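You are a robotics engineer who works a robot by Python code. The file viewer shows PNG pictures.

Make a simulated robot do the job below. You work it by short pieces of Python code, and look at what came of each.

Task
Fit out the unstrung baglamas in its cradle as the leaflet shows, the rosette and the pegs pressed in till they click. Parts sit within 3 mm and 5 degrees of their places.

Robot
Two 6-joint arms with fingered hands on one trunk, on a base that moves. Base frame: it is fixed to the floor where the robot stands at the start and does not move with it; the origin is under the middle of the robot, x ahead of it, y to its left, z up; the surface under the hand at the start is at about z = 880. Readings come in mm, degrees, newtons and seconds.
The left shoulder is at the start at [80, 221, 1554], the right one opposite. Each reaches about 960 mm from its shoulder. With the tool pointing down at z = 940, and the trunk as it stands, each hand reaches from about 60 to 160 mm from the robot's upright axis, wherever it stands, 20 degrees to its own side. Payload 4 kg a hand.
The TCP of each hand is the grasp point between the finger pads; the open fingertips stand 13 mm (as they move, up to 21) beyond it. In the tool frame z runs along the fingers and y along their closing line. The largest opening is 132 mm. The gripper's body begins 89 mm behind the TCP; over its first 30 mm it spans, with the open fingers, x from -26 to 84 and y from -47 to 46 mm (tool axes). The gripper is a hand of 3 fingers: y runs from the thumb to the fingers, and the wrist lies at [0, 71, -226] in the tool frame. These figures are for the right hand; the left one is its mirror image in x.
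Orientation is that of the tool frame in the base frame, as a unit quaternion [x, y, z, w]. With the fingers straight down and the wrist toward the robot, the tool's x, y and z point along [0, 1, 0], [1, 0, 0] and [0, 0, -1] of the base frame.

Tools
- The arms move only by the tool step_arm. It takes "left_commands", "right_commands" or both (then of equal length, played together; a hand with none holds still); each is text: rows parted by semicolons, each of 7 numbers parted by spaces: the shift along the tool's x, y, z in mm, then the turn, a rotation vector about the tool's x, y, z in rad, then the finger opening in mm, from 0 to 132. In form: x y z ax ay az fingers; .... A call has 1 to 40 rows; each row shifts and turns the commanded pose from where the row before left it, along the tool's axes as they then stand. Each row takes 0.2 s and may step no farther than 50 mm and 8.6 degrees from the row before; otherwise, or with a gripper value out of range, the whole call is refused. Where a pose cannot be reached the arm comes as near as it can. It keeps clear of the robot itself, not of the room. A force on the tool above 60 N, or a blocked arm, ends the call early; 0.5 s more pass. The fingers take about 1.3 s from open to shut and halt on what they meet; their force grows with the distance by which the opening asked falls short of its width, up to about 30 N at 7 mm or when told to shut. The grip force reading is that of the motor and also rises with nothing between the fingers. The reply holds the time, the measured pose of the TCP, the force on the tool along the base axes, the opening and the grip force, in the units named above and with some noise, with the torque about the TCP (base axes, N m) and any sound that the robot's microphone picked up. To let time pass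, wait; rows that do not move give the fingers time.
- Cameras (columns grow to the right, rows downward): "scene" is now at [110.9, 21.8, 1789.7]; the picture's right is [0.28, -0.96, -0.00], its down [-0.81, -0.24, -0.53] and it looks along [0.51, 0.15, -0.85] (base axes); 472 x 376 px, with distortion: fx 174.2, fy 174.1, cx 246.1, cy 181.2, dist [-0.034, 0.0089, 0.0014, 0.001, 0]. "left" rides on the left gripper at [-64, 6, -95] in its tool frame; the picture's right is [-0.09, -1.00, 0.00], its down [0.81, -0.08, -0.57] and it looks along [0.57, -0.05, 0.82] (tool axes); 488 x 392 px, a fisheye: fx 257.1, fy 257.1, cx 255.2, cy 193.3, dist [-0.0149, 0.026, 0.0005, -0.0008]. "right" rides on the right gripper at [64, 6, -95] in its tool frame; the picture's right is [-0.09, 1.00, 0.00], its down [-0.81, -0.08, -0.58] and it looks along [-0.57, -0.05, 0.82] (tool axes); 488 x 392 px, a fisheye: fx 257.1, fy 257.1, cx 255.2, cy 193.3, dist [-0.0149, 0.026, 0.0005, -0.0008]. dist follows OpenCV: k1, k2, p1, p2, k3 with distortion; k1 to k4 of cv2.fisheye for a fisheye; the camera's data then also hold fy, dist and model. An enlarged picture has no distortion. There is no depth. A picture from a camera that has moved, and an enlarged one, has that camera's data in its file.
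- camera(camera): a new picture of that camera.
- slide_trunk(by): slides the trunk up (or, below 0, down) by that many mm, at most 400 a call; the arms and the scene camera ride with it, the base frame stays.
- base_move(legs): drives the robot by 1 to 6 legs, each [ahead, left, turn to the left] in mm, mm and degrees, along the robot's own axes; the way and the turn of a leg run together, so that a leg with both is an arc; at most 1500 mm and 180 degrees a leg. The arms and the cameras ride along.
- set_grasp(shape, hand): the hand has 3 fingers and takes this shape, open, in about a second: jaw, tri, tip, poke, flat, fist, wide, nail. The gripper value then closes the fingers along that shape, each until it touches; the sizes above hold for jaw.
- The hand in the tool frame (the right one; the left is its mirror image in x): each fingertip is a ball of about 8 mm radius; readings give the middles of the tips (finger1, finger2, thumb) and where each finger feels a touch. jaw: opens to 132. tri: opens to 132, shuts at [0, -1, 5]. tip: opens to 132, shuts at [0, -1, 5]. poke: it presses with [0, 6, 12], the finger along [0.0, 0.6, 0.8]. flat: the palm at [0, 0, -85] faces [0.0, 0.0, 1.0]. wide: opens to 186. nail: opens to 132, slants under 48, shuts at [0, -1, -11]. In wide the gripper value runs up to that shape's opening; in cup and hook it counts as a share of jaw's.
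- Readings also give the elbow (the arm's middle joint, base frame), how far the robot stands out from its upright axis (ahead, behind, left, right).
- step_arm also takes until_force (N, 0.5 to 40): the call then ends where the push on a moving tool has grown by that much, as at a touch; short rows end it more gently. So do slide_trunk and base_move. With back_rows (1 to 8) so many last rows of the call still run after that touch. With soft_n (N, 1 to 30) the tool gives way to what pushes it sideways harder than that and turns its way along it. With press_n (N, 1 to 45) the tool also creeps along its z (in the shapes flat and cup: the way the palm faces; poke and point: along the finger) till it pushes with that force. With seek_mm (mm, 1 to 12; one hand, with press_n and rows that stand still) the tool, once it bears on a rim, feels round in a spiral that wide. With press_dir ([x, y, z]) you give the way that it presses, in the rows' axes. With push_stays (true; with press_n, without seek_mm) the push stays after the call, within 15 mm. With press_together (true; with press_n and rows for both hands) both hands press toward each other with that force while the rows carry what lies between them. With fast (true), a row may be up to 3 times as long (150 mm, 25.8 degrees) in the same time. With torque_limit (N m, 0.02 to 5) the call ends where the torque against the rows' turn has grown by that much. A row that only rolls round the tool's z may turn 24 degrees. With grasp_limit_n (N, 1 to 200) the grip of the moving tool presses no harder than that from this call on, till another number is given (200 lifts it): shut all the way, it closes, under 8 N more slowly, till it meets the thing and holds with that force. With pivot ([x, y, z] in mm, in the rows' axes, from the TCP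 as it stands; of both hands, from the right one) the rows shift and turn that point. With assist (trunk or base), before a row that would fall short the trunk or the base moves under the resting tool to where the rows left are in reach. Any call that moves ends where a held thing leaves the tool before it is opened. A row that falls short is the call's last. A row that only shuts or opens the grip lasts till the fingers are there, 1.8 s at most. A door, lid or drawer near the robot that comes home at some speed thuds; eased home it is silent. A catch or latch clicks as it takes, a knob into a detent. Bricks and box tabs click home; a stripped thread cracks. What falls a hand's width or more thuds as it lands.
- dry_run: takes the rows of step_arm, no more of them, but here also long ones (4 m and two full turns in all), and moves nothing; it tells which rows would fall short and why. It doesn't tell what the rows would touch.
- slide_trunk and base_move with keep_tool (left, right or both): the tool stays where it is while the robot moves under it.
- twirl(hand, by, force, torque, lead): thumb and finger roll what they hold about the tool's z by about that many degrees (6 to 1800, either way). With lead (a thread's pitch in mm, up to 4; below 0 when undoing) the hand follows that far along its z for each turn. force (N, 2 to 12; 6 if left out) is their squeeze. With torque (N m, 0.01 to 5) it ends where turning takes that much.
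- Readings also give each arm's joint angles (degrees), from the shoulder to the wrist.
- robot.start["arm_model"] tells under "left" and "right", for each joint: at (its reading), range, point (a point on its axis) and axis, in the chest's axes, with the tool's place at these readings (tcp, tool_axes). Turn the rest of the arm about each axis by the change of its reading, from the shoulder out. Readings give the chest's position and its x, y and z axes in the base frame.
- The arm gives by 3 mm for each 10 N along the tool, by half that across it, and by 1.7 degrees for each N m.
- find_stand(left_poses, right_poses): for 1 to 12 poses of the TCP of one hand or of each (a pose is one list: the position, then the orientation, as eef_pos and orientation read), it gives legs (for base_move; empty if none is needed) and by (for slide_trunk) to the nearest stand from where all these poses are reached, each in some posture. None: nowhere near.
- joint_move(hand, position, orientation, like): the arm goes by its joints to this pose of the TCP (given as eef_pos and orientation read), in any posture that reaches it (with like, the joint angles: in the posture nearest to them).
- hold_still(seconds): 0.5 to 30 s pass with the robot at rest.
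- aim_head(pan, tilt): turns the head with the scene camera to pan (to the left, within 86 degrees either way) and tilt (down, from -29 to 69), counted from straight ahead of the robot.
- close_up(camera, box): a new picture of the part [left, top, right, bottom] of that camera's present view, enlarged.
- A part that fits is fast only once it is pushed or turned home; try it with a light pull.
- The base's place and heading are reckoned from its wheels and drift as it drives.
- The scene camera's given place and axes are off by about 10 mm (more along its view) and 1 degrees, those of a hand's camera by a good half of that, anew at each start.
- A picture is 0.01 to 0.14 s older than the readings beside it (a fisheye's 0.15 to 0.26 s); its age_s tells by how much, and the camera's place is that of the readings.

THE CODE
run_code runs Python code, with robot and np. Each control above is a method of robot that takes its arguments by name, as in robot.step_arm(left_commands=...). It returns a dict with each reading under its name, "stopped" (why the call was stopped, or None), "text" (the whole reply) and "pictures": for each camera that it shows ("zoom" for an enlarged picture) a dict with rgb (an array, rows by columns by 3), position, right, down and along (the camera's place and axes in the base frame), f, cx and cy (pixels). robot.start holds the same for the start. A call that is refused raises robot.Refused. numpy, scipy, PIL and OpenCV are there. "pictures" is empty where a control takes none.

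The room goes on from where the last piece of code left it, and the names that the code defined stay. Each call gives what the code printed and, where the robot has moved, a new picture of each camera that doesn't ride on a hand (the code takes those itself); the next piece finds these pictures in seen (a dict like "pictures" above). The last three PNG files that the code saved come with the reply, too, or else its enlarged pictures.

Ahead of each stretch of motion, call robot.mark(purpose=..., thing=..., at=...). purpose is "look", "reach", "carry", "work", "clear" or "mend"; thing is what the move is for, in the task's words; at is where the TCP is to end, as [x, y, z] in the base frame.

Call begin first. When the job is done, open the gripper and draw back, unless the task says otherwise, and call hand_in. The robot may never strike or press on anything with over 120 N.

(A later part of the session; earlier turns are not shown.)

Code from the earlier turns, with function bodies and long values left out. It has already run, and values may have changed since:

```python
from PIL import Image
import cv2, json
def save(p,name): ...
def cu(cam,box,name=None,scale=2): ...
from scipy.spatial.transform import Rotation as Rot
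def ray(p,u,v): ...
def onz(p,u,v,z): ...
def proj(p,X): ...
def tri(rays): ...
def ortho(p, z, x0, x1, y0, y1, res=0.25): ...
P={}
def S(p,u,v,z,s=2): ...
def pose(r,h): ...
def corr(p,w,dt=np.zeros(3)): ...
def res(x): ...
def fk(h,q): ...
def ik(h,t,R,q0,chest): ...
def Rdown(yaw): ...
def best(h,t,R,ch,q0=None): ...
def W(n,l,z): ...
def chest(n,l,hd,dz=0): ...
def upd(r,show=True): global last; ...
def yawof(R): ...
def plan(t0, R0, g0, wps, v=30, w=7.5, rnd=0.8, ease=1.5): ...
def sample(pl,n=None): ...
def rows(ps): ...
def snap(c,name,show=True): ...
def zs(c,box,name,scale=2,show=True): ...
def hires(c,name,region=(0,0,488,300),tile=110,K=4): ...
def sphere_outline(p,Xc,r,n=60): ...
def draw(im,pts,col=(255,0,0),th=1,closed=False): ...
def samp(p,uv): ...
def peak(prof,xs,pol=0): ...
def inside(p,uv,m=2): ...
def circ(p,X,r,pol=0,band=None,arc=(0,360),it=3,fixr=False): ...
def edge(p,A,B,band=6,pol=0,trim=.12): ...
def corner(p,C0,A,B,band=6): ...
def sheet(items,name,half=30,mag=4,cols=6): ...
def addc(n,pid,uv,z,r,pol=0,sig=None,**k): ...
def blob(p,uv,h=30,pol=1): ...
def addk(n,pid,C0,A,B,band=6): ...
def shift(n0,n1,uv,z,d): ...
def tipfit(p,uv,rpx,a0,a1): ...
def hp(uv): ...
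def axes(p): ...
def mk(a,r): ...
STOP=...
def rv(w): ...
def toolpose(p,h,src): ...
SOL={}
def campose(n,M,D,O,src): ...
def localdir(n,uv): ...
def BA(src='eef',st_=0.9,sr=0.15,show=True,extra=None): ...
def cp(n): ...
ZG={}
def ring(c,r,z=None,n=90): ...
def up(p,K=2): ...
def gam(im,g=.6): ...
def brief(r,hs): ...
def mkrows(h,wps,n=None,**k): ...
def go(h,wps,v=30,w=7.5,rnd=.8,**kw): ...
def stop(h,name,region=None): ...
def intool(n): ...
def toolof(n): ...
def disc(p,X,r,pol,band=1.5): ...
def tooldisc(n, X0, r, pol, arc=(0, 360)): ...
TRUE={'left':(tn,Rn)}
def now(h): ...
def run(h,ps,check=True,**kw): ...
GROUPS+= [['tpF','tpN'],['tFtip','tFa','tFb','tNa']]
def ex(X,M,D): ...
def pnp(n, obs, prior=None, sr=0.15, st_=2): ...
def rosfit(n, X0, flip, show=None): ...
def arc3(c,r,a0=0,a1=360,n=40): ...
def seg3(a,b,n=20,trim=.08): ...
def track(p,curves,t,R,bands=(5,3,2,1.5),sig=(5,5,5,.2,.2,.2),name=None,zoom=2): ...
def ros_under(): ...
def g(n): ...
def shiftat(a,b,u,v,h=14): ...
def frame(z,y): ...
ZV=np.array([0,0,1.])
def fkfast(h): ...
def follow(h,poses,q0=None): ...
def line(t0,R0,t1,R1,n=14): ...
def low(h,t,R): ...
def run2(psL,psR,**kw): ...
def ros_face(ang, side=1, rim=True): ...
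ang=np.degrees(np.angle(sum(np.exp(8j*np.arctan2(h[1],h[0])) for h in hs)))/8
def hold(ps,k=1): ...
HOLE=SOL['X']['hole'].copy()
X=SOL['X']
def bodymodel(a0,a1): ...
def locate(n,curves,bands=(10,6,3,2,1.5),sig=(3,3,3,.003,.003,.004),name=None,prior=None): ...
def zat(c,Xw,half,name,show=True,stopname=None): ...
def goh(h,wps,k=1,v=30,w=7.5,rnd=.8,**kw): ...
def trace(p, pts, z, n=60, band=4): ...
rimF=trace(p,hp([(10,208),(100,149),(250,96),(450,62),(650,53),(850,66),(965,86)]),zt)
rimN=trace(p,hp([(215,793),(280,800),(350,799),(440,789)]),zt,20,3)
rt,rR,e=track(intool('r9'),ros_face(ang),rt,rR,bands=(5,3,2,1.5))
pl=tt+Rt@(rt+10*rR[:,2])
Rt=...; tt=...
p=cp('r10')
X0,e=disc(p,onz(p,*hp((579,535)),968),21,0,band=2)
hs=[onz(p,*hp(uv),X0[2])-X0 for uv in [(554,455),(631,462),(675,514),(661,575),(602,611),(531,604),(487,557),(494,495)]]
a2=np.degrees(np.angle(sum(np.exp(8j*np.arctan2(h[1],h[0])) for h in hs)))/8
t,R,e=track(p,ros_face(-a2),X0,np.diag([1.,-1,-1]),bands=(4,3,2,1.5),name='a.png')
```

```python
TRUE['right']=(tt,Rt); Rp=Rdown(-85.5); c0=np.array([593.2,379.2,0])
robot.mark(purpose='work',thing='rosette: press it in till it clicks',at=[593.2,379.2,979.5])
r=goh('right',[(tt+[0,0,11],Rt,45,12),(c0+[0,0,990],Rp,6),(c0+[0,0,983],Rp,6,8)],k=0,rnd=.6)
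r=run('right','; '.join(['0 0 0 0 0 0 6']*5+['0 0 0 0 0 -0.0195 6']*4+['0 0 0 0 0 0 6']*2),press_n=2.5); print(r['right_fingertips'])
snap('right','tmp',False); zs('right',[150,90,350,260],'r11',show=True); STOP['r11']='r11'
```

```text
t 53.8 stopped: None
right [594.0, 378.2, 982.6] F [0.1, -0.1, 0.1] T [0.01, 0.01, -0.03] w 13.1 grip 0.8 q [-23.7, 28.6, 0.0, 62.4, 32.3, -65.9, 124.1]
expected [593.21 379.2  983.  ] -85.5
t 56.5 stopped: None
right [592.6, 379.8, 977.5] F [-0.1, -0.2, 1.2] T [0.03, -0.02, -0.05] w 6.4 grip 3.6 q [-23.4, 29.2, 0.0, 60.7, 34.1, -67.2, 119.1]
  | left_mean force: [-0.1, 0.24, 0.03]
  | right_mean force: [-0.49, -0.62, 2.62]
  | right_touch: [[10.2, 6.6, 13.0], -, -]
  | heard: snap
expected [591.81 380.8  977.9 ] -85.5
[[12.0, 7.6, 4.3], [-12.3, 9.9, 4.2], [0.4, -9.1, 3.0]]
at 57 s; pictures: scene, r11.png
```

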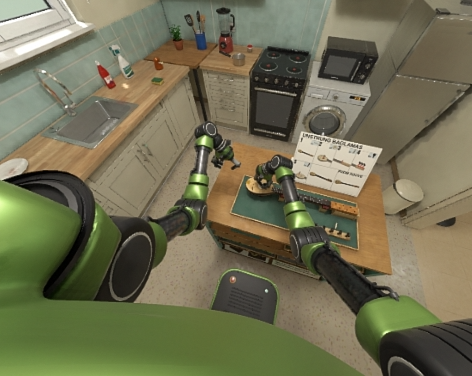

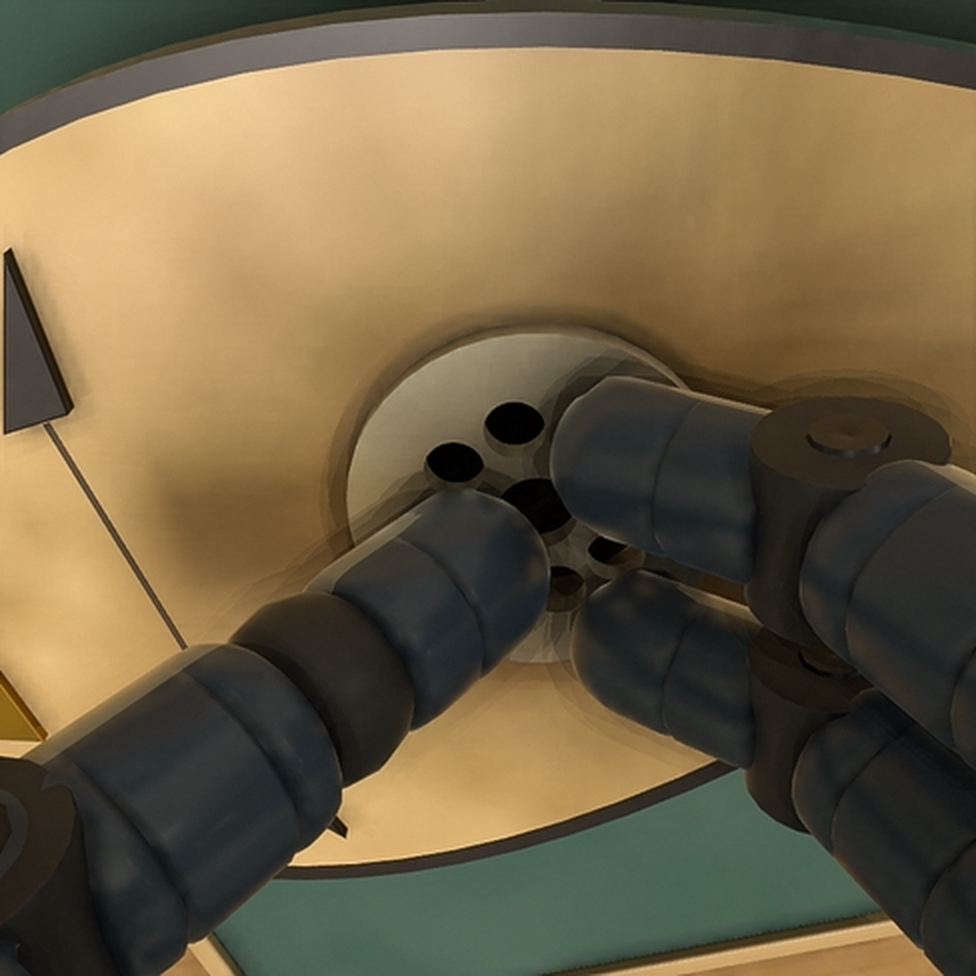

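```python
tt,Rt=locate('r11',[rimF,rimN[0:2] if False else (rimN[0][6:],rimN[1][6:]),seg3(X['tFa'],X['tFtip'],14)],bands=(12,8,5,3,2,1.5),name='b.png',sig=(2,2,1,.001,.001,.002))
p=cp('r11'); 
for z in (964.95,966.5): print(z,circ(p,[593.3,379.4,z],21,0,band=1.2,arc=(-10,110)))
hs=[circ(p,onz(p,*hp(uv),964.95),3.27,0,band=.8,arc=(-60,90),fixr=True)[0] for uv in [(514,428),(454,467)]]
print([(h-HOLE,np.hypot(*(h-HOLE)[:2]),np.degrees(np.arctan2(*(h-HOLE)[1::-1]))%45) for h in hs])
TRUE['right']=(tt,Rt)
```

```text
locate r11 [593.11 377.3  978.22] yaw -81.0 d [ 0.51 -2.5   0.72] [ 0.   -0.    0.04] res 0.06
964.95 (array([593.4 , 379.31, 964.95]), np.float64(20.99444844009182), 0.033109771958887535)
966.5 (array([594.33, 379.39, 966.5 ]), np.float64(20.686025364801903), 0.032316783542338356)
[(array([10.06,  2.92,  3.  ]), np.float64(10.4790085687557), np.float64(16.195737289051447)), (array([4.91, 9.11, 3.  ]), np.float64(10.348032270505508), np.float64(16.6749302832634))]
at 57 s; pictures: b.png
```

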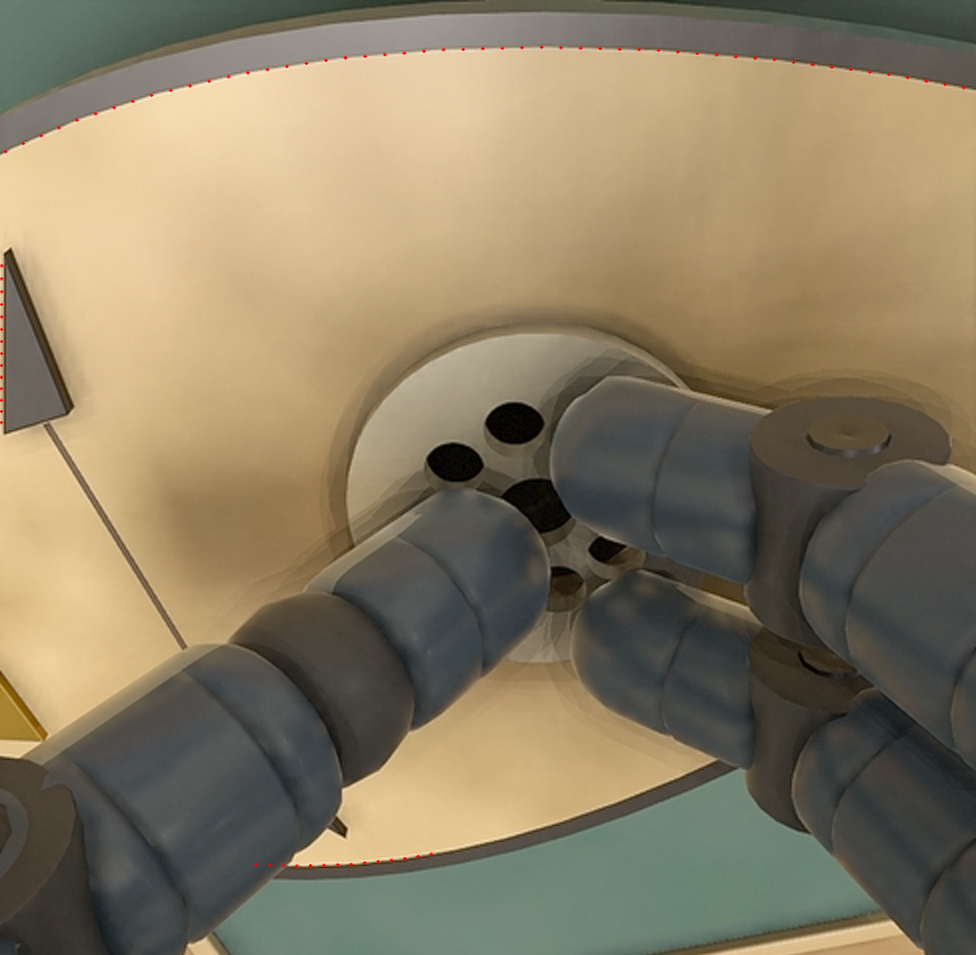

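```python
X=SOL['X']; A=X['d3']-X['d12']; A[2]=0; A/=np.linalg.norm(A); Nn=np.cross(ZV,A); print(A,Nn,np.degrees(np.arctan2(Nn[1],Nn[0])))
O0=X['d3'].copy(); O0[2]=0
def an(Xw): d=np.array(Xw)-O0; return np.array([d@A,d@Nn,d[2]])
def AN(a,n,z): return O0+a*A+n*Nn+z*ZV
for k in ['fbF','fbN','hdFL','hdNL','h1','h2','h3','h4','h5','h6','rkTL','rkTR','rkNL','rkNR','rkBL','nutFL','nutFR','nutNL','nutNR','hole','tFa','tFb','tNa']: print(k,an(X[k]),X[k])
def onplane(p,uv,Xp,nrm): o,d=ray(p,*uv); return o+d*((Xp-o)@nrm)/(d@nrm)
p=cp('r1_slot')
for uv in [(432,403),(472,410),(611,732),(646,724)]: print(uv,an(onplane(p,hp(uv),X['fbF'],A)))
Image.fromarray(gam(up(p,4)['rgb'],.5)[700:1650,750:1600]).save('a.png')
p=cp('r1_nut'); nd=X['nutFL']-X['nutNL']; nd/=np.linalg.norm(nd)
for uv in [(405,276),(406,233),(484,228)]: print(uv,onplane(p,hp(uv),X['nutFL'],nd))
```

```text
[ 0.36 -0.93  0.  ] [ 0.93  0.36 -0.  ] 21.39175099037138
fbF [ 56.15  13.42 964.96] [741.89  37.11 964.96]
fbN [ 56.34 -13.43 964.96] [716.96  27.13 964.96]
hdFL [ 62.2   19.96 961.6 ] [750.18  33.86 961.6 ]
hdNL [ 62.25 -19.84 961.51] [713.15  19.3  961.51]
h1 [ 85.53  10.02 961.61] [749.43   8.51 961.61]
h2 [104.51  -9.98 961.58] [737.74 -16.45 961.58]
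h3 [123.54  10.07 961.57] [763.35 -26.86 961.57]
h4 [142.73  -9.91 961.56] [751.75 -52.02 961.56]
h5 [161.57  10.09 961.57] [777.24 -62.27 961.57]
h6 [180.75  -9.96 961.57] [765.57 -87.44 961.57]
rkTL [ -58.53 -115.18  909.77] [580.32  96.98 909.77]
rkTR [ 181.81 -115.11  909.81] [ 668.05 -126.78  909.81]
rkNL [ -58.51 -145.24  909.78] [552.34  86.   909.78]
rkNR [ 181.87 -145.02  909.8 ] [ 640.22 -137.75  909.8 ]
rkBL [ -58.41 -115.24  891.72] [580.31  96.84 891.72]
nutFL [116.32 -69.41 904.23] [686.71 -49.13 904.23]
nutFR [121.23 -70.37 904.23] [687.61 -54.05 904.23]
nutNL [110.14 -98.45 904.23] [657.42 -53.97 904.23]
nutNR [115.04 -99.48 904.23] [658.25 -58.91 904.23]
hole [-316.81   -0.01  961.95] [593.35 379.47 961.95]
tFa [-368.92   25.78  963.84] [598.36 437.4  963.84]
tFb [-360.7    25.78  963.84] [601.36 429.75 963.84]
tNa [-369.03  -25.81  963.84] [550.28 418.69 963.84]
(432, 403) [ 56.15  13.87 963.31]
(472, 410) [ 56.15  13.63 957.08]
(611, 732) [ 56.15 -13.3  964.47]
(646, 724) [ 56.15 -13.51 956.91]
(405, 276) [686.73 -49.25 903.99]
(406, 233) [686.73 -49.26 893.93]
(484, 228) [687.52 -54.   894.72]
at 57 s; pictures: a.png
```

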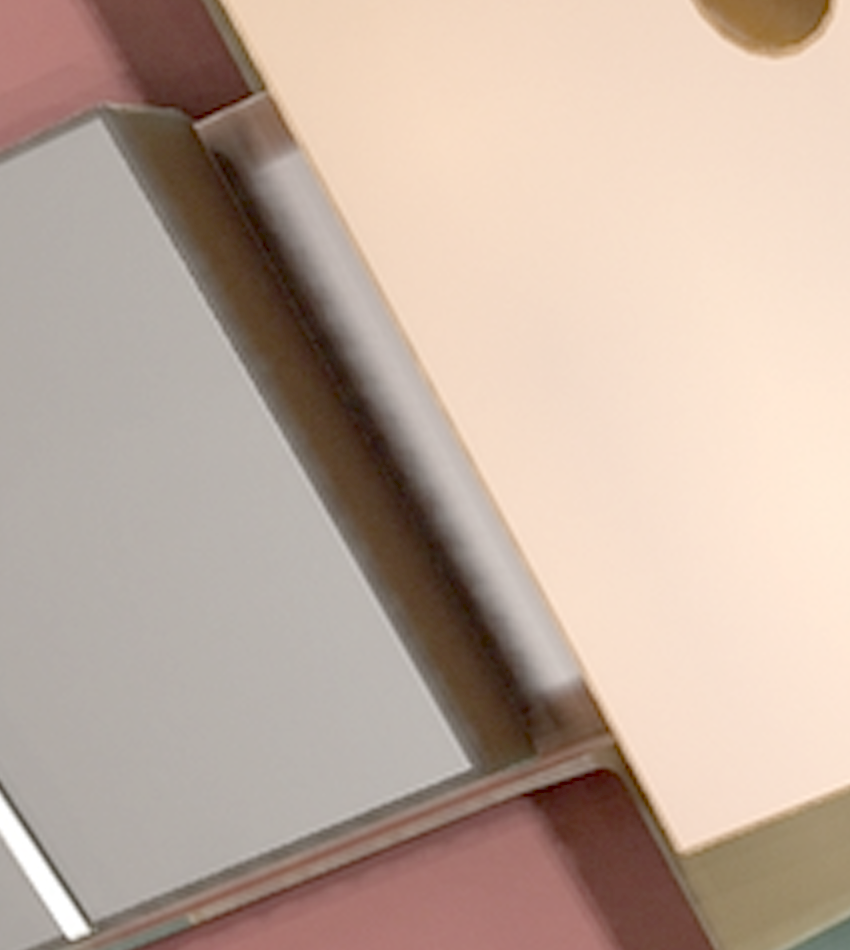

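```python
for n,lst in {'R1':[(1303,616),(1134,661),(966,707),(807,752),(553,828)],'L1':[(1681,735),(1787,749),(1877,762)]}.items():
    for uv in lst: print(n,uv,an(onz(cp(n),*uv,912)))
p=cp('l1_bridge'); a1=-38.4
def grid(p,a,ns,zs_,name,sc=2,axis='a'):
    res=.1; Ns=np.arange(ns[0],ns[1],res); Zs=np.arange(zs_[1],zs_[0],-res); NN,ZZ=np.meshgrid(Ns,Zs)
    Xw=O0+(a*A+NN[...,None]*Nn if axis=='a' else a*Nn+NN[...,None]*A)+ZZ[...,None]*ZV; uv=proj(p,Xw).astype(np.float32); im=gam(cv2.remap(np.ascontiguousarray(p['rgb']),uv[...,0],uv[...,1],cv2.INTER_CUBIC),.5)
    for z in range(int(np.ceil(zs_[0]/5))*5,int(zs_[1]),5): y=int((zs_[1]-z)/res); cv2.line(im,(0,y),(im.shape[1],y),(0,255,255),1); cv2.putText(im,str(z),(2,y-2),0,.45,(255,0,0),1)
    for v in range(int(np.ceil(ns[0]/5))*5,int(ns[1]),5): x=int((v-ns[0])/res); cv2.line(im,(x,0),(x,im.shape[0]),(0,255,255),1); cv2.putText(im,str(v),(x+2,12),0,.4,(255,0,0),1)
    return im
ims=[grid(p,a1-4,(-152,-108),(903,955),''),grid(p,a1,(-152,-108),(903,955),''),grid(cp('R1'),a1+120+4,(-152,-108),(903,955),'')]
Image.fromarray(np.hstack(ims)).save('a.png')
q=intool('r11')
for uv in [(850,437)]: print('DIP',onplane(q,hp(uv),np.array([21.,0,0]),np.array([1.,0,0])))
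q=intool('R2')
for uv in [(1572,643),(1812,860)]: print('joint at 60',onplane(q,uv,np.array([21.5,0,0]),np.array([1.,0,0])))
q=intool('L5')
for uv in [(600,610),(336,800)]: print('joint at 30',onplane(q,uv,np.array([-21.5,0,0]),np.array([1.,0,0])))
```

```text
R1 (1303, 616) [ 161.41 -129.74  912.  ]
R1 (1134, 661) [ 121.88 -129.86  912.  ]
R1 (966, 707) [  81.86 -129.89  912.  ]
R1 (807, 752) [  40.97 -129.9   912.  ]
R1 (553, 828) [ -38.54 -130.22  912.  ]
L1 (1681, 735) [ -38.92 -130.    912.  ]
L1 (1787, 749) [   1.26 -130.12  912.  ]
L1 (1877, 762) [  42.31 -130.39  912.  ]
DIP [ 21.    24.82 -12.39]
joint at 60 [ 21.5   49.16 -15.34]
joint at 60 [ 21.5   54.86 -47.93]
joint at 30 [-21.5   36.63 -13.42]
joint at 30 [-21.5   47.11 -43.97]
at 57 s; pictures: a.png
```

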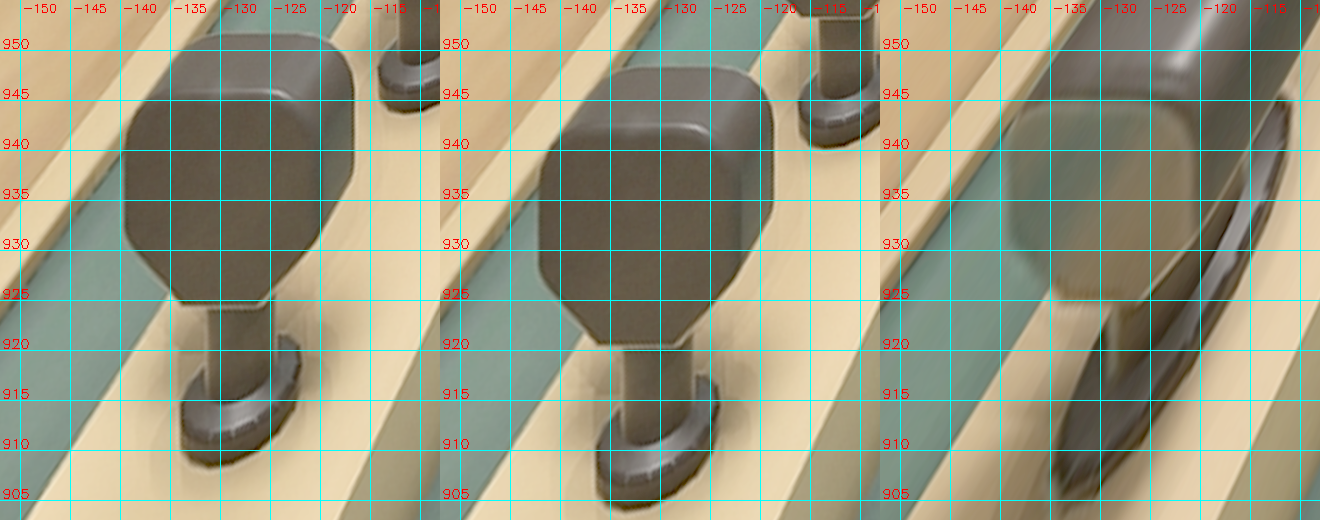

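```python
nutc=np.mean([X[k] for k in ['nutFL','nutFR','nutNL','nutNR']],0); nd=(X['nutFL']+X['nutFR']-X['nutNL']-X['nutNR']); nyaw=np.degrees(np.arctan2(nd[1],nd[0]))-90; print(nutc,nyaw)
tt,Rt=TRUE['right']; Rp=Rdown(nyaw); hov=np.array([nutc[0],nutc[1],928.])
robot.mark(purpose='reach',thing='nut',at=[float(nutc[0]),float(nutc[1]),907.])
a_,n_,_=an(hov)
r=goh('right',[(tt+[0,0,24],Rt,8,16),(AN(a_-40,n_+6,1000),Rp,16,42),(AN(a_-3,n_,965),Rp,16,26),(hov,Rp,16,16)],rnd=.8)
snap('right','tmp',False); stop('right','R12',(60,0,460,260)); Image.fromarray(P['R12']['rgb'][:1040,240:1840]).save('a.png')
zat('left',HOLE,30,'l16')
```

```text
[672.5  -54.01 904.23] -80.61257505414444
t 61.3 stopped: None
right [672.3, -52.7, 926.9] F [0.3, -0.1, -0.1] T [0.0, -0.01, 0.01] w 15.7 grip 0.1 q [25.9, 15.1, 0.0, 73.3, 39.1, -97.4, 78.6]
expected [672.48 -54.03 928.01] -80.61
R12 took 7.0
at 61 s; pictures: scene, a.png, l16.png
```

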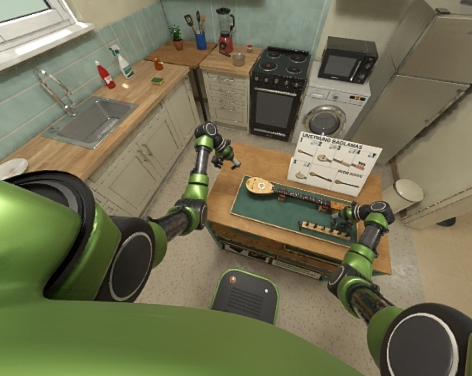

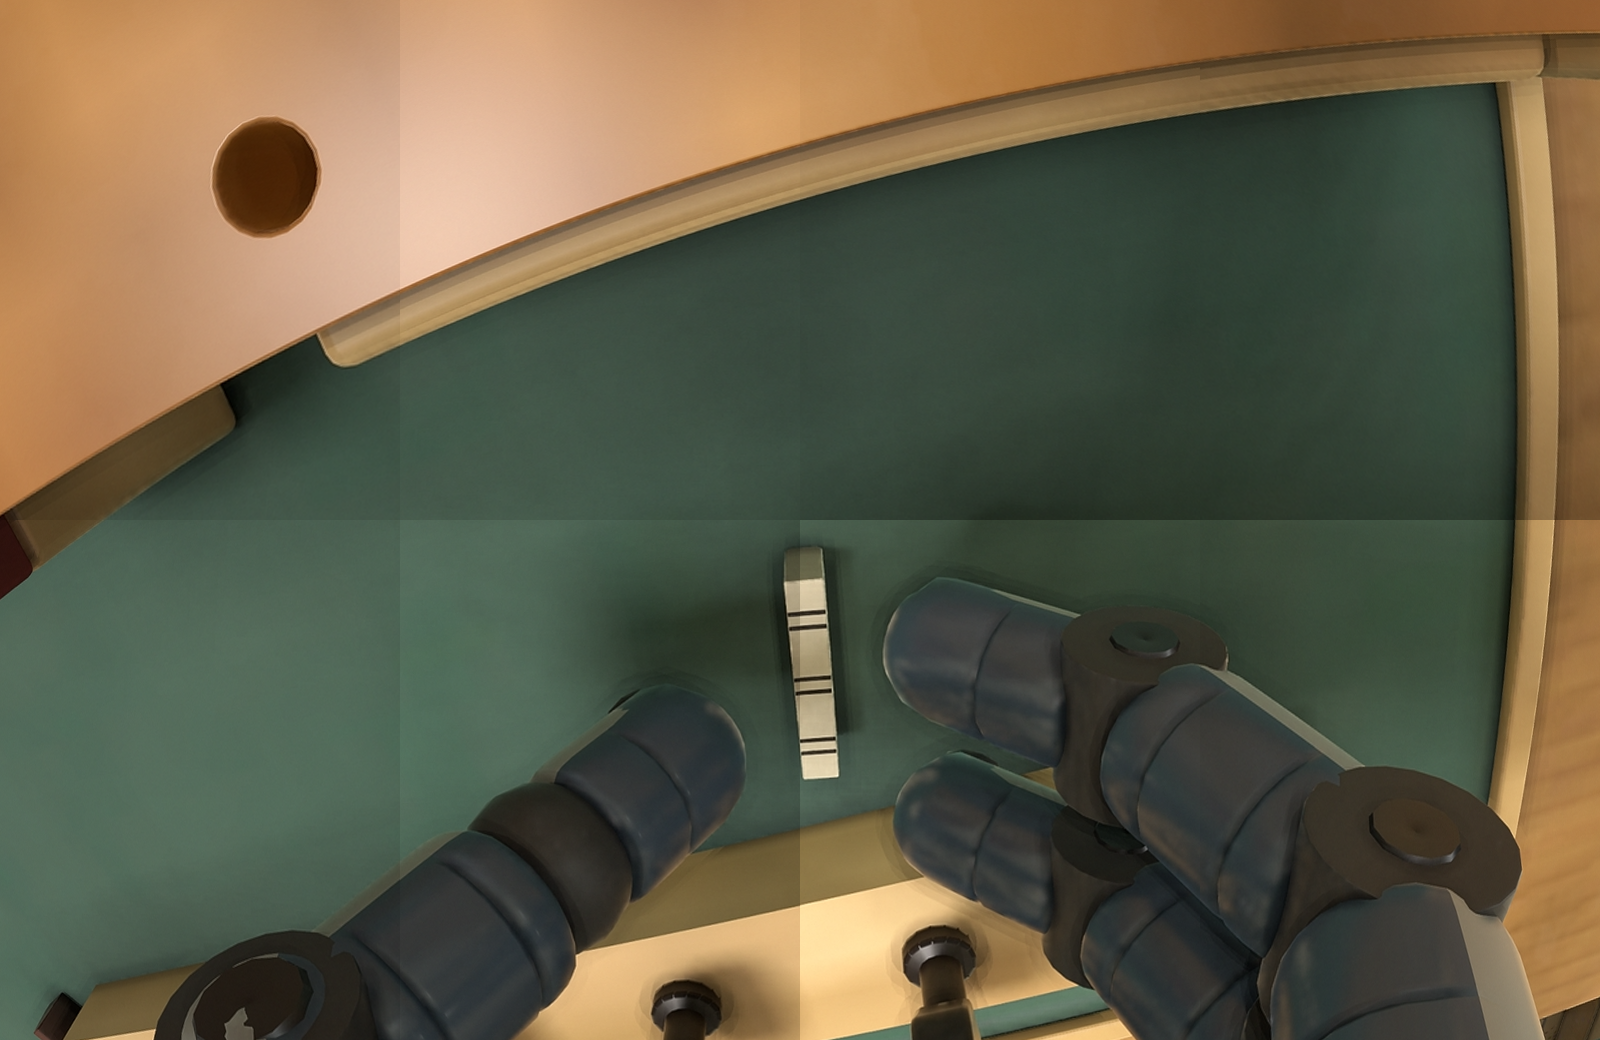

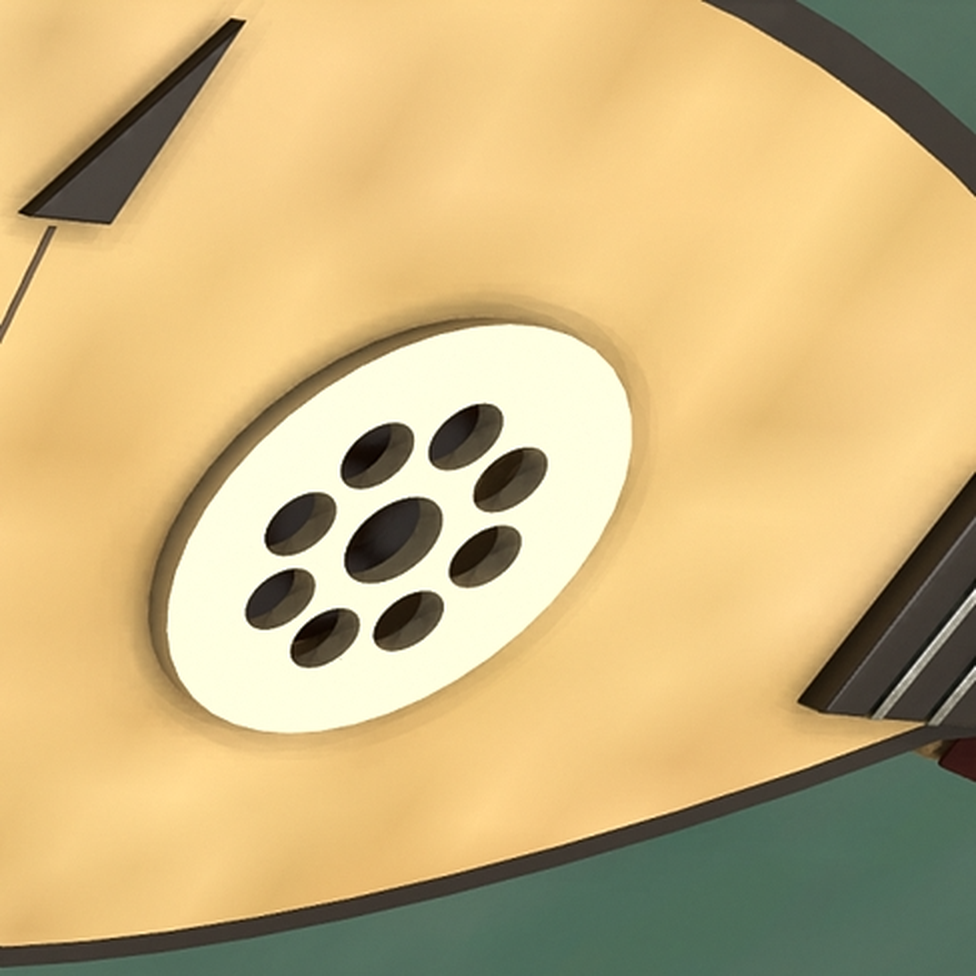

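```python
o=np.array([240,0]); K=lambda *a:[np.array(x)+o for x in a]
addc('R12','h2',o+(266,177),961.6,3.5,1,band=1.2)
addk('R12','rkTL',*K((68,1035),(150,1025),(96,984)),5) if False else None
addk('R12','rkBL',*K((96,984),(180,969),(72,1025)),5)
for pid,c,a,b in [('nutFL',(784,583),(802,770),(825,580)),('nutFR',(825,580),(838,770),(784,583)),('nutNL',(803,779),(785,590),(839,777)),('nutNR',(839,777),(826,590),(803,779)),
                  ('nutBL',(785,548),(784,580),(822,546)),('nutBR',(822,546),(825,578),(785,548))]: addk('R12',pid,*K(c,a,b),4)
for k in ['nutBL','nutBR']: ZG[k]=891.7
zs('right',[225,125,295,200],'r12z',show=True); STOP['r12z']='r12'
for pid,c,a,b in [('nutFL',(567,432),(547,500),(582,436)),('nutFR',(582,436),(559,503),(567,432))]: pass
GROUPS[3]=['rkBL','rkBR','nutBL','nutBR']
BA(extra=ex,show=False); print(SOL['res']['R12'],SOL['D']['r12']); X=SOL['X']
for k in ['nutFL','nutFR','nutNL','nutNR','nutBL','nutBR','h2','rkBL']: print(k,X[k],an(X[k]))
tt,Rt=toolof('R12'); print(tt,yawof(Rt),Rt[:,2])
```

```text
R12 h2 [736.46 -17.46 961.6 ] r 3.49 res 0.052
cost 22.9 O [-0.59 -1.74 -0.  ]
left [ 0.96 -3.65  1.3 ] [-0.04  0.35 -0.  ] sd [0.51 0.44 0.57] [0.18 0.14 0.11]
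right [ 0.82 -2.83  2.42] [ 0.18 -0.63 -0.26] sd [0.57 0.43 0.6 ] [0.2  0.14 0.12]
scene [ 4.02 -3.75 -4.73] [ 0.23  0.11 -0.25] sd [2.9  3.59 1.97] [0.23 0.19 0.14]
{'h2': 0.02, 'rkBL': 0.01, 'nutFL': 0.01, 'nutFR': 0.03, 'nutNL': 0.01, 'nutNR': 0.02, 'nutBL': 0.0, 'nutBR': 0.0} [ 1.26 -0.97 -0.3   0.    0.   -0.  ]
nutFL [685.84 -48.58 903.1 ] [115.49 -70.02 903.1 ]
nutFR [686.75 -53.56 903.1 ] [120.46 -70.99 903.1 ]
nutNL [656.37 -53.43 903.11] [109.26 -99.23 903.11]
nutNR [657.2  -58.39 903.11] [ 114.18 -100.27  903.11]
nutBL [685.58 -48.57 892.13] [115.39 -70.26 892.13]
nutBR [686.53 -53.5  892.13] [120.32 -71.17 892.13]
h2 [737.2  -15.98 961.91] [103.87 -10.31 961.91]
rkBL [580.07  97.26 892.13] [ -58.88 -115.31  892.13]
[673.56 -53.67 926.6 ] -80.48677693965082 [-0. -0. -1.]
at 61 s; pictures: r12z.png
```

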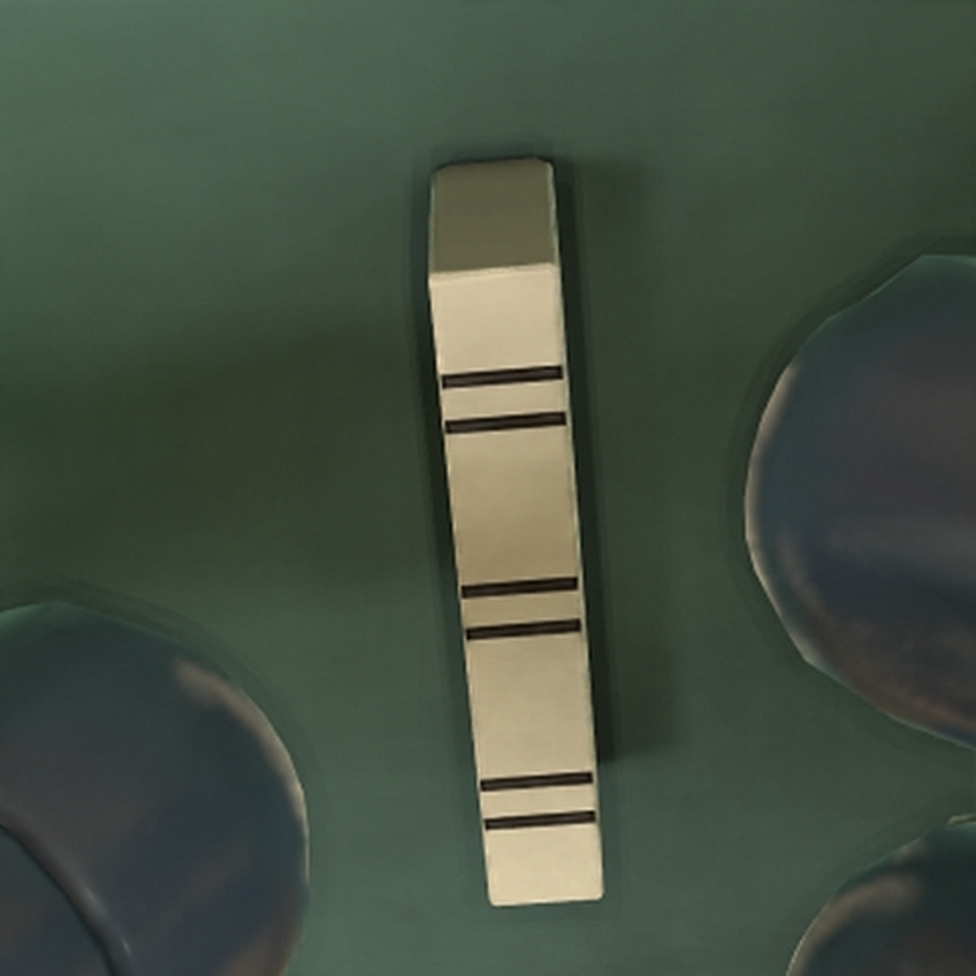

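```python
A=X['d3']-X['d12']; A[2]=0; A/=np.linalg.norm(A); Nn=np.cross(ZV,A); O0=X['d3'].copy(); O0[2]=0; HOLE=X['hole'].copy()
nutc=np.mean([X[k] for k in ['nutFL','nutFR','nutNL','nutNR']],0); nd=(X['nutFL']+X['nutFR']-X['nutNL']-X['nutNR']); nyaw=np.degrees(np.arctan2(nd[1],nd[0]))-90; print(nutc,nyaw)
TRUE['right']=(tt,Rt); Rp=Rdown(nyaw)
r=goh('right',[(np.array([nutc[0],nutc[1],907.1]),Rp,12)],v=9,rnd=.6)
def nutmodel():
    L,w=14.92,2.5
    cs=[seg3((-L,-w,0),(L,-w,0),30),seg3((-L,w,0),(L,w,0),30),seg3((L,-w,0),(L,w,0),8,.2),seg3((-L,-w,0),(-L,w,0),8,.2),seg3((L,-w,11),(L,w,11),6,.3),seg3((L,-w,0),(L,-w,11),8,.2),seg3((L,w,0),(L,w,11),8,.2)]
    return cs
def pic(h,name,box,show=False):
    snap(h,'tmp',False); STOP[name]=name; return zs(h,box,name,show=show)
pic('right','r13',[200,125,320,230])
nt,nR,e=track(intool('r13'),nutmodel(),[0,0,4.0],np.eye(3),bands=(14,8,4,2,1.5),sig=(3,3,3,.004,.004,.03),name='a.png'); print(nt,np.degrees(Rot.from_matrix(nR).as_rotvec()),e)
```

```text
[671.54 -53.49 903.11] -80.69003876731821
t 62.6 stopped: None
right [669.7, -51.5, 906.6] F [0.3, 0.3, 0.0] T [-0.03, 0.0, 0.0] w 11.9 grip 0.1 q [25.8, 15.2, 0.0, 69.9, 38.9, -94.8, 76.6]
expected [671.53 -53.5  907.11] -80.69
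[1.08 0.98 5.24] [-0.03 -0.2   0.23] 0.09635609464270914
at 63 s; pictures: scene, a.png
```

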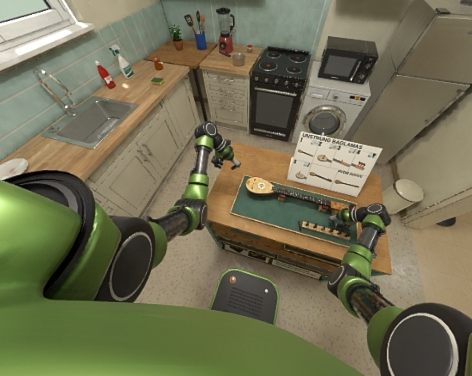

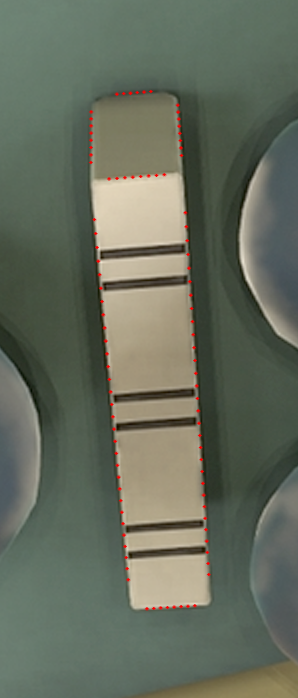

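```python
tt,Rt=toolof('R12'); e0=Rt.T@(nutc-tt); R0n=Rt.T@Rdown(nyaw)
print('BA',e0,'tracker',track(intool('r12z'),nutmodel(),e0,R0n,bands=(4,2,1.5),sig=(3,3,3,.002,.002,.03))[0])
def marks(n,t,R):
    p=intool(n); xs=np.arange(-13,13,.02); pr=np.mean([samp(p,proj(p,t+np.stack([xs,0*xs+y,0*xs],1)@R.T)).mean(1) for y in np.linspace(-1.5,1.5,7)],0)
    from scipy.signal import find_peaks
    i,_=find_peaks(-pr,prominence=40,distance=40); out=[]
    for k in i: w=np.maximum(np.percentile(pr[k-40:k+40],85)-pr[k-30:k+31],0); out.append(xs[k-30:k+31]@w/w.sum())
    return np.array(out)
m0=marks('r12z',e0,R0n); m1=marks('r13',nt,nR); print(m0,m1,np.polyfit(m0,m1,1))
```

```text
BA [-1.87 -0.49 23.5 ] tracker [-1.1  -0.44 22.09]
[-10.66  -8.66  -1.14   0.86   8.36  10.36] [-10.6   -8.61  -1.15   0.84   8.32  10.31] [ 0.99 -0.  ]
at 63 s; pictures: none, as the robot has not moved
```

```python
print(P['r13']['age_s'],P['r13']['position'],P['tmp']['position'])
r=upd(robot.hold_still(seconds=0.5),False); brief(r,['right'])
pic('right','r14',[200,125,320,230]); print(P['r14']['age_s'],P['r14']['position'])
def nutmodel():
    L,w=14.92,2.5
    cs=[seg3((-L,-w,0),(L,-w,0),30),seg3((-L,w,0),(L,w,0),30),seg3((L,-w,11),(L,w,11),6,.3),seg3((L,-w,0),(L,-w,11),8,.2),seg3((L,w,0),(L,w,11),8,.2)]
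    return cs
def nutpose(n,t,R,sig=(.004,.004,.03),name=None,bands=(10,6,3,2,1.5)):
    p=intool(n)
    t,R,e=track(p,nutmodel()+[seg3((14.92,-2.5,0),(14.92,2.5,0),8,.2),seg3((-14.92,-2.5,0),(-14.92,2.5,0),8,.2)],t,R,bands=bands,sig=(3,3,3,*sig),name=name)
    for k in range(2):
        m=marks(n,t,R)
        if len(m)!=6: print('marks',m); break
        s,o_=np.polyfit([-10.5,-8.5,-1,1,8.5,10.5],m,1); c=t+R[:,0]*o_; t=p['position']+(c-p['position'])/s
    return t,R,e
for n in ['r12z','r13','r14']:
    t,R,e=nutpose(n,e0 if n=='r12z' else nt,nR); print(n,t,np.degrees(Rot.from_matrix(R).as_rotvec()),e)
```

```text
0.175 [ 735.3  -47.7 1001.1] [ 735.3  -47.7 1001.1]
t 63.1 stopped: None
right [669.6, -51.4, 906.5] F [-1.1, 0.1, 0.0] T [0.0, 0.0, 0.01] w 11.9 grip 0.0 q [25.8, 15.2, 0.0, 69.9, 38.9, -94.8, 76.6]
  | left_mean force: [0.09, 0.08, 0.11]
  | right_mean force: [-0.09, -0.23, -0.2]
0.187 [ 735.2  -47.6 1001. ]
r12z [-1.43 -0.45 22.48] [0.22 0.98 0.25] 0.12378511222830739
r13 [0.61 0.97 5.75] [-0.05 -0.27  0.23] 0.09070940763475634
r14 [0.41 1.33 4.6 ] [-0.   -0.28  0.23] 0.08474234732728117
at 63 s; pictures: scene, 266_zoom.png
```

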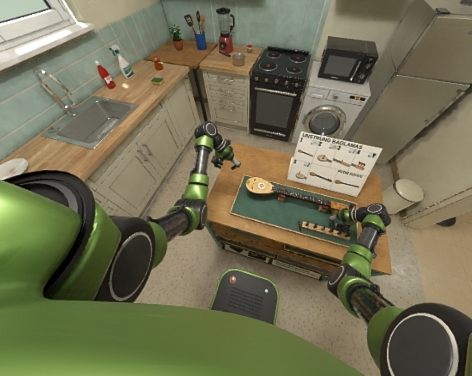

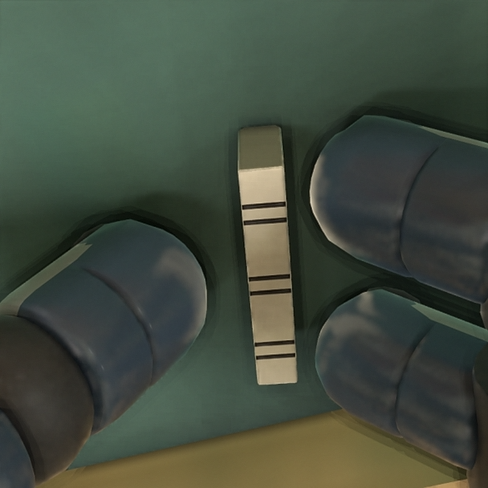

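```python
nt,nR=t,R; Rt=Rdown(nyaw)@nR.T; TRUE['right']=(nutc-Rt@nt,Rt)
r=run('right','0.4 1.2 0.5 0 0 0 12; 0 0 0 0 0 0 12; 0 0 0 0 0 0 2; 0 0 0 0 0 0 2; 0 0 0 0 0 0 2',grasp_limit_n=3.5); print(r['right_fingertips'])
pic('right','r15',[200,125,320,230],True)
nt,nR,e=nutpose('r15',[0,0,4.],np.eye(3),name='a.png'); print(nt,np.degrees(Rot.from_matrix(nR).as_rotvec()),e)
```

```text
t 65.0 stopped: None
right [670.8, -51.7, 908.2] F [-0.2, 0.8, 2.4] T [0.04, 0.0, 0.02] w 0.1 grip 3.8 q [25.9, 15.4, 0.0, 69.6, 38.9, -94.8, 76.4]
  | left_mean force: [0.13, -0.36, -0.03]
  | right_mean force: [-0.6, 1.19, 2.07]
  | right_touch: [[12.1, 2.4, 5.1], [-10.9, 2.4, 5.0], [-0.1, -5.2, 8.1]]
expected [671.48 -53.37 907.21] -80.46
[[11.8, 8.8, 5.8], [-12.1, 9.4, 5.9], [0.2, -9.5, 5.2]]
[-0.17 -0.01  4.29] [ 1.66 -0.18  0.71] 0.10349856343089667
at 65 s; pictures: scene, r15.png, a.png
```

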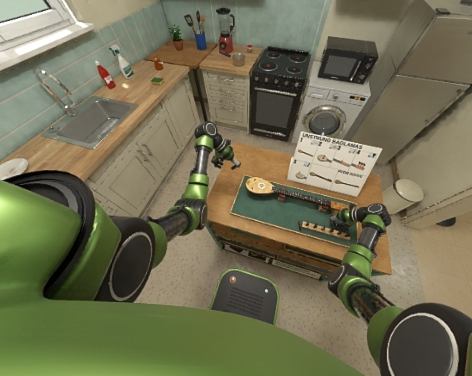

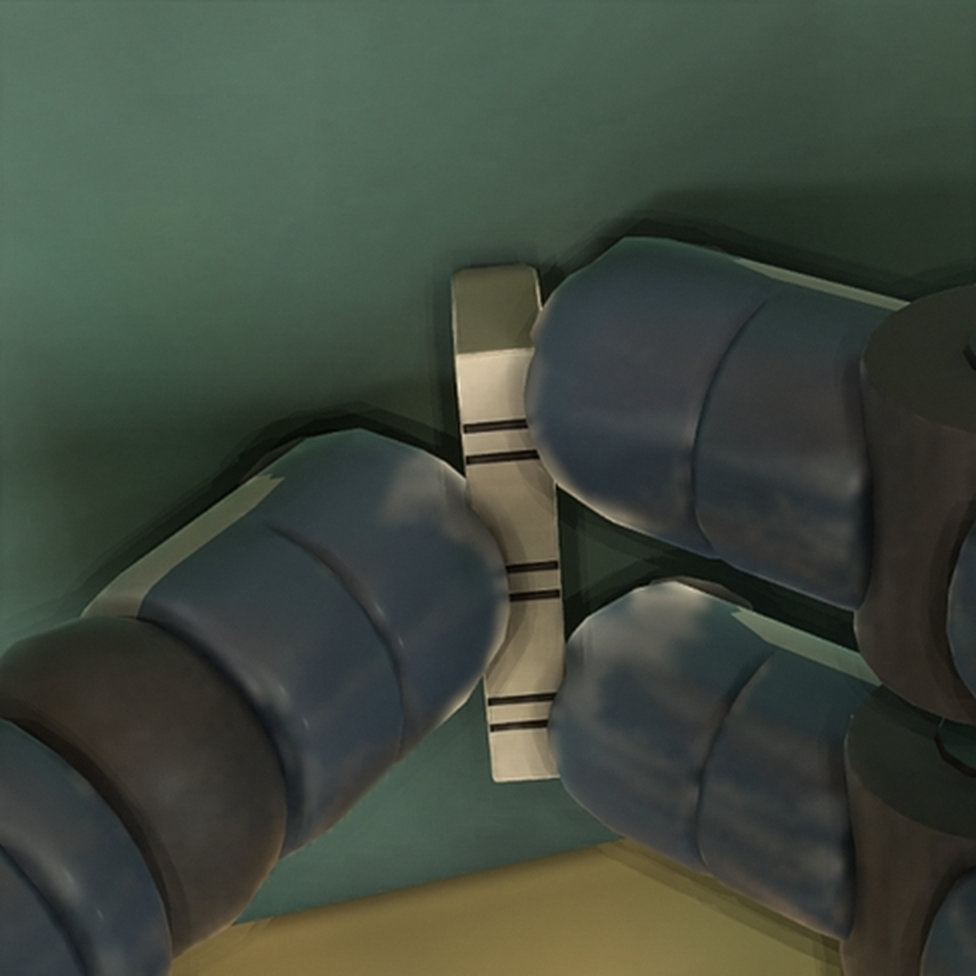

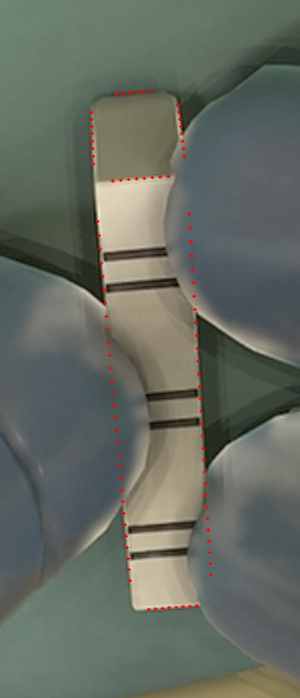

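```python
tt,Rt=TRUE['right']; YA=np.degrees(np.arctan2(A[1],A[0])); print(YA)
slot_a=(an(X['fbF'])[0]+an(X['fbN'])[0])/4+(an(X['hdFL'])[0]+an(X['hdNL'])[0])/4; ZF=X['fbF'][2]; ZH=X['h1'][2]; print(slot_a,ZF,ZH)
Rp=Rdown(YA); hov=AN(slot_a,0,ZF+15.3+9); a_,n_,_=an(tt)
robot.mark(purpose='carry',thing='nut',at=AN(slot_a,0,ZF+15.5).tolist())
r=goh('right',[(tt+[0,0,14],Rt,2,11),(AN(a_-14,n_+14,985),Rdown(YA-8),2,26),(hov+[0,0,8],Rp,2,24),(hov,Rp,2,8)],k=3,rnd=.8)
pic('right','r16',[165,70,355,230],True)
nt,nR,e=nutpose('r16',nt,nR,sig=(.03,.01,.03),name='a.png'); print(nt,np.degrees(Rot.from_matrix(nR).as_rotvec()),e)
```

```text
-68.648705922212
59.14945421758297 965.2426794200962 961.9328353890609
t 68.1 stopped: None
right [730.2, 29.8, 989.5] F [-0.4, 0.0, 0.1] T [0.0, 0.01, -0.02] w 0.1 grip 3.7 q [16.4, 27.0, 0.0, 65.9, 39.4, -102.3, 79.8]
  | left_mean force: [0.04, -0.14, 0.39]
  | right_mean force: [-0.03, -0.09, -0.23]
  | right_touch: [[11.6, 4.0, 5.6], [-10.7, 1.1, 5.3], [-0.1, -2.0, 5.5]]
expected [730.03  29.74 989.54] -68.65
marks [-10.57  -8.58   0.82   8.28  10.28]
[-0.01  0.    4.56] [ 1.1  -0.71  0.27] 0.1258162696918218
at 68 s; pictures: scene, r16.png, a.png
```

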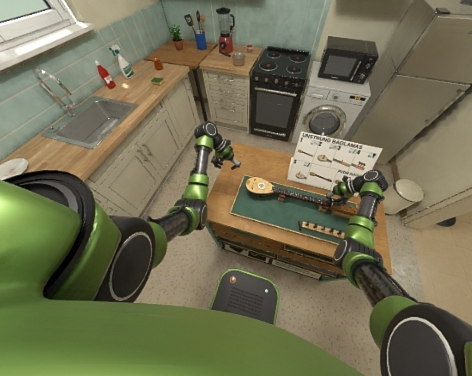

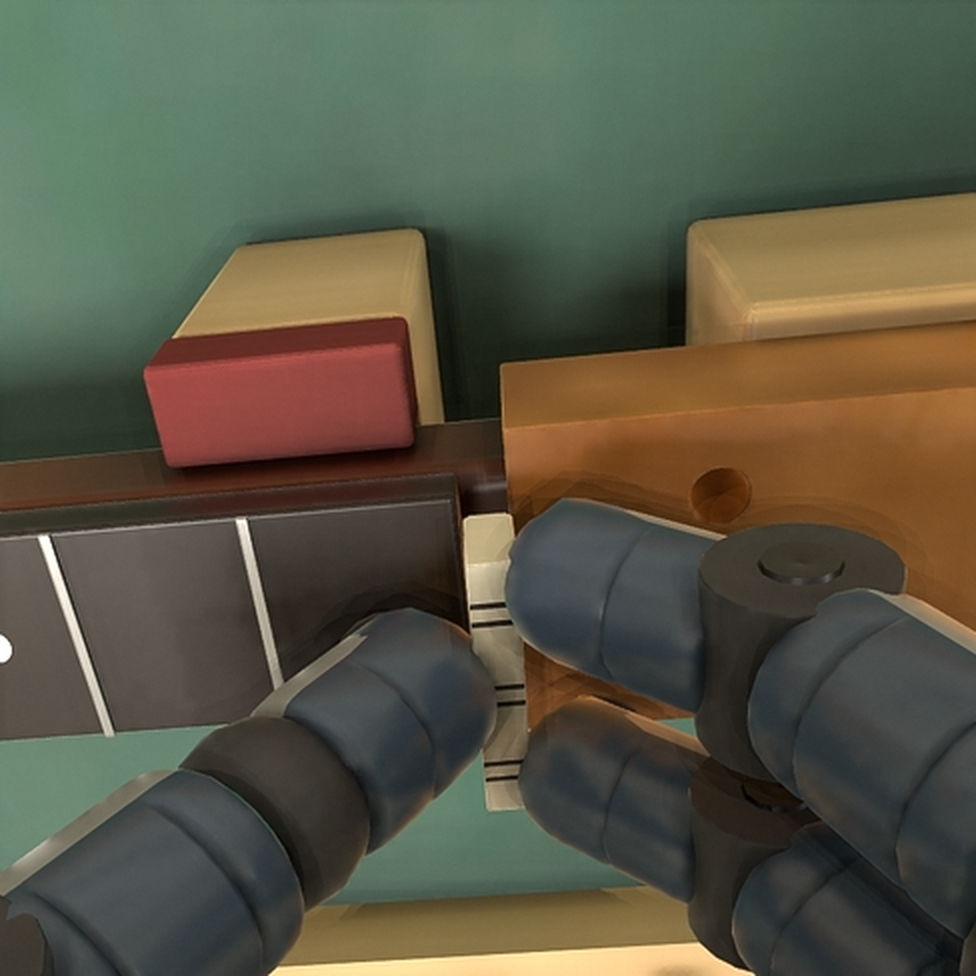

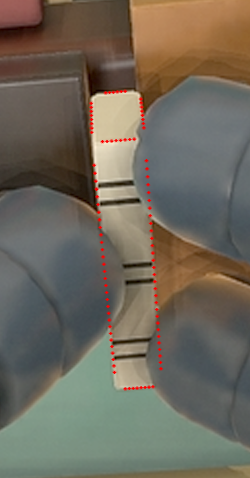

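```python
aH=(an(X['hdFL'])[0]+an(X['hdNL'])[0])/2; nF=an(X['hdFL'])[1]; nN=an(X['hdNL'])[1]; aF=(an(X['fbF'])[0]+an(X['fbN'])[0])/2; print(aH,aF,nF,nN)
for k in range(1,7): print(k,an(X['h%d'%k]))
p=cp('R1')
fr=[]
for uv0,uv1 in [((366,236),(431,377)),((276,298),(341,433))]:
    a0=an(onz(p,*uv0,ZF+.5)); a1=an(onz(p,*uv1,ZF+.5)); print(a0,a1)
hm=[seg3(AN(aH+1,nF,ZH),AN(aH+60,nF,ZH),50),seg3(AN(aH,nF,ZH),AN(aH,8,ZH),14),seg3(AN(aH+14,nN,ZH),AN(aH+27,nN,ZH),12),arc3(X['h1'],3.5,-100,130,30),seg3(AN(-15,an(X['fbN'])[1],ZF),AN(18,an(X['fbN'])[1],ZF),24),arc3(X['d3'],2.25,-130,-10,12)]
tt,Rt=locate('r16',hm,bands=(7,4,3,2,1.5),name='b.png',sig=(1.5,1.5,1.5,.002,.002,.003))
p=cp('r16')
print('fb end',an(onz(p,*hp((452,505)),ZF)),an(onz(p,*hp((459,590)),ZF)))
for pt in [(15,0,11),(-15,0,11),(0,0,11),(0,0,0)]: print(pt,an(tt+Rt@(nt+nR@pt)))
Image.fromarray(gam(up(p,6)['rgb'],.55)[1200:2100,1100:1900]).save('a.png')
```

```text
62.1380864713881 56.160821963777835 19.914895551114025 -19.81214630893239
1 [ 85.41   9.99 961.93]
2 [104.34  -9.98 961.91]
3 [123.36  10.05 961.9 ]
4 [142.51  -9.9  961.89]
5 [161.34  10.07 961.9 ]
6 [180.46  -9.95 961.9 ]
[ 33.22  13.07 965.74] [ 33.16 -13.5  965.74]
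[ 10.94  13.37 965.74] [ 10.78 -13.69 965.74]
locate r16 [730.56  28.82 987.53] yaw -68.71 d [ 0.36 -0.98 -1.97] [-0.16  0.37  0.12] res 0.2
fb end [ 56.17  13.07 965.24] [ 55.92   2.65 965.24]
(15, 0, 11) [ 60.04  14.85 971.64]
(-15, 0, 11) [ 59.87 -15.14 972.31]
(0, 0, 11) [ 59.96  -0.15 971.97]
(0, 0, 0) [ 60.19   0.1  982.97]
at 68 s; pictures: b.png, a.png
```

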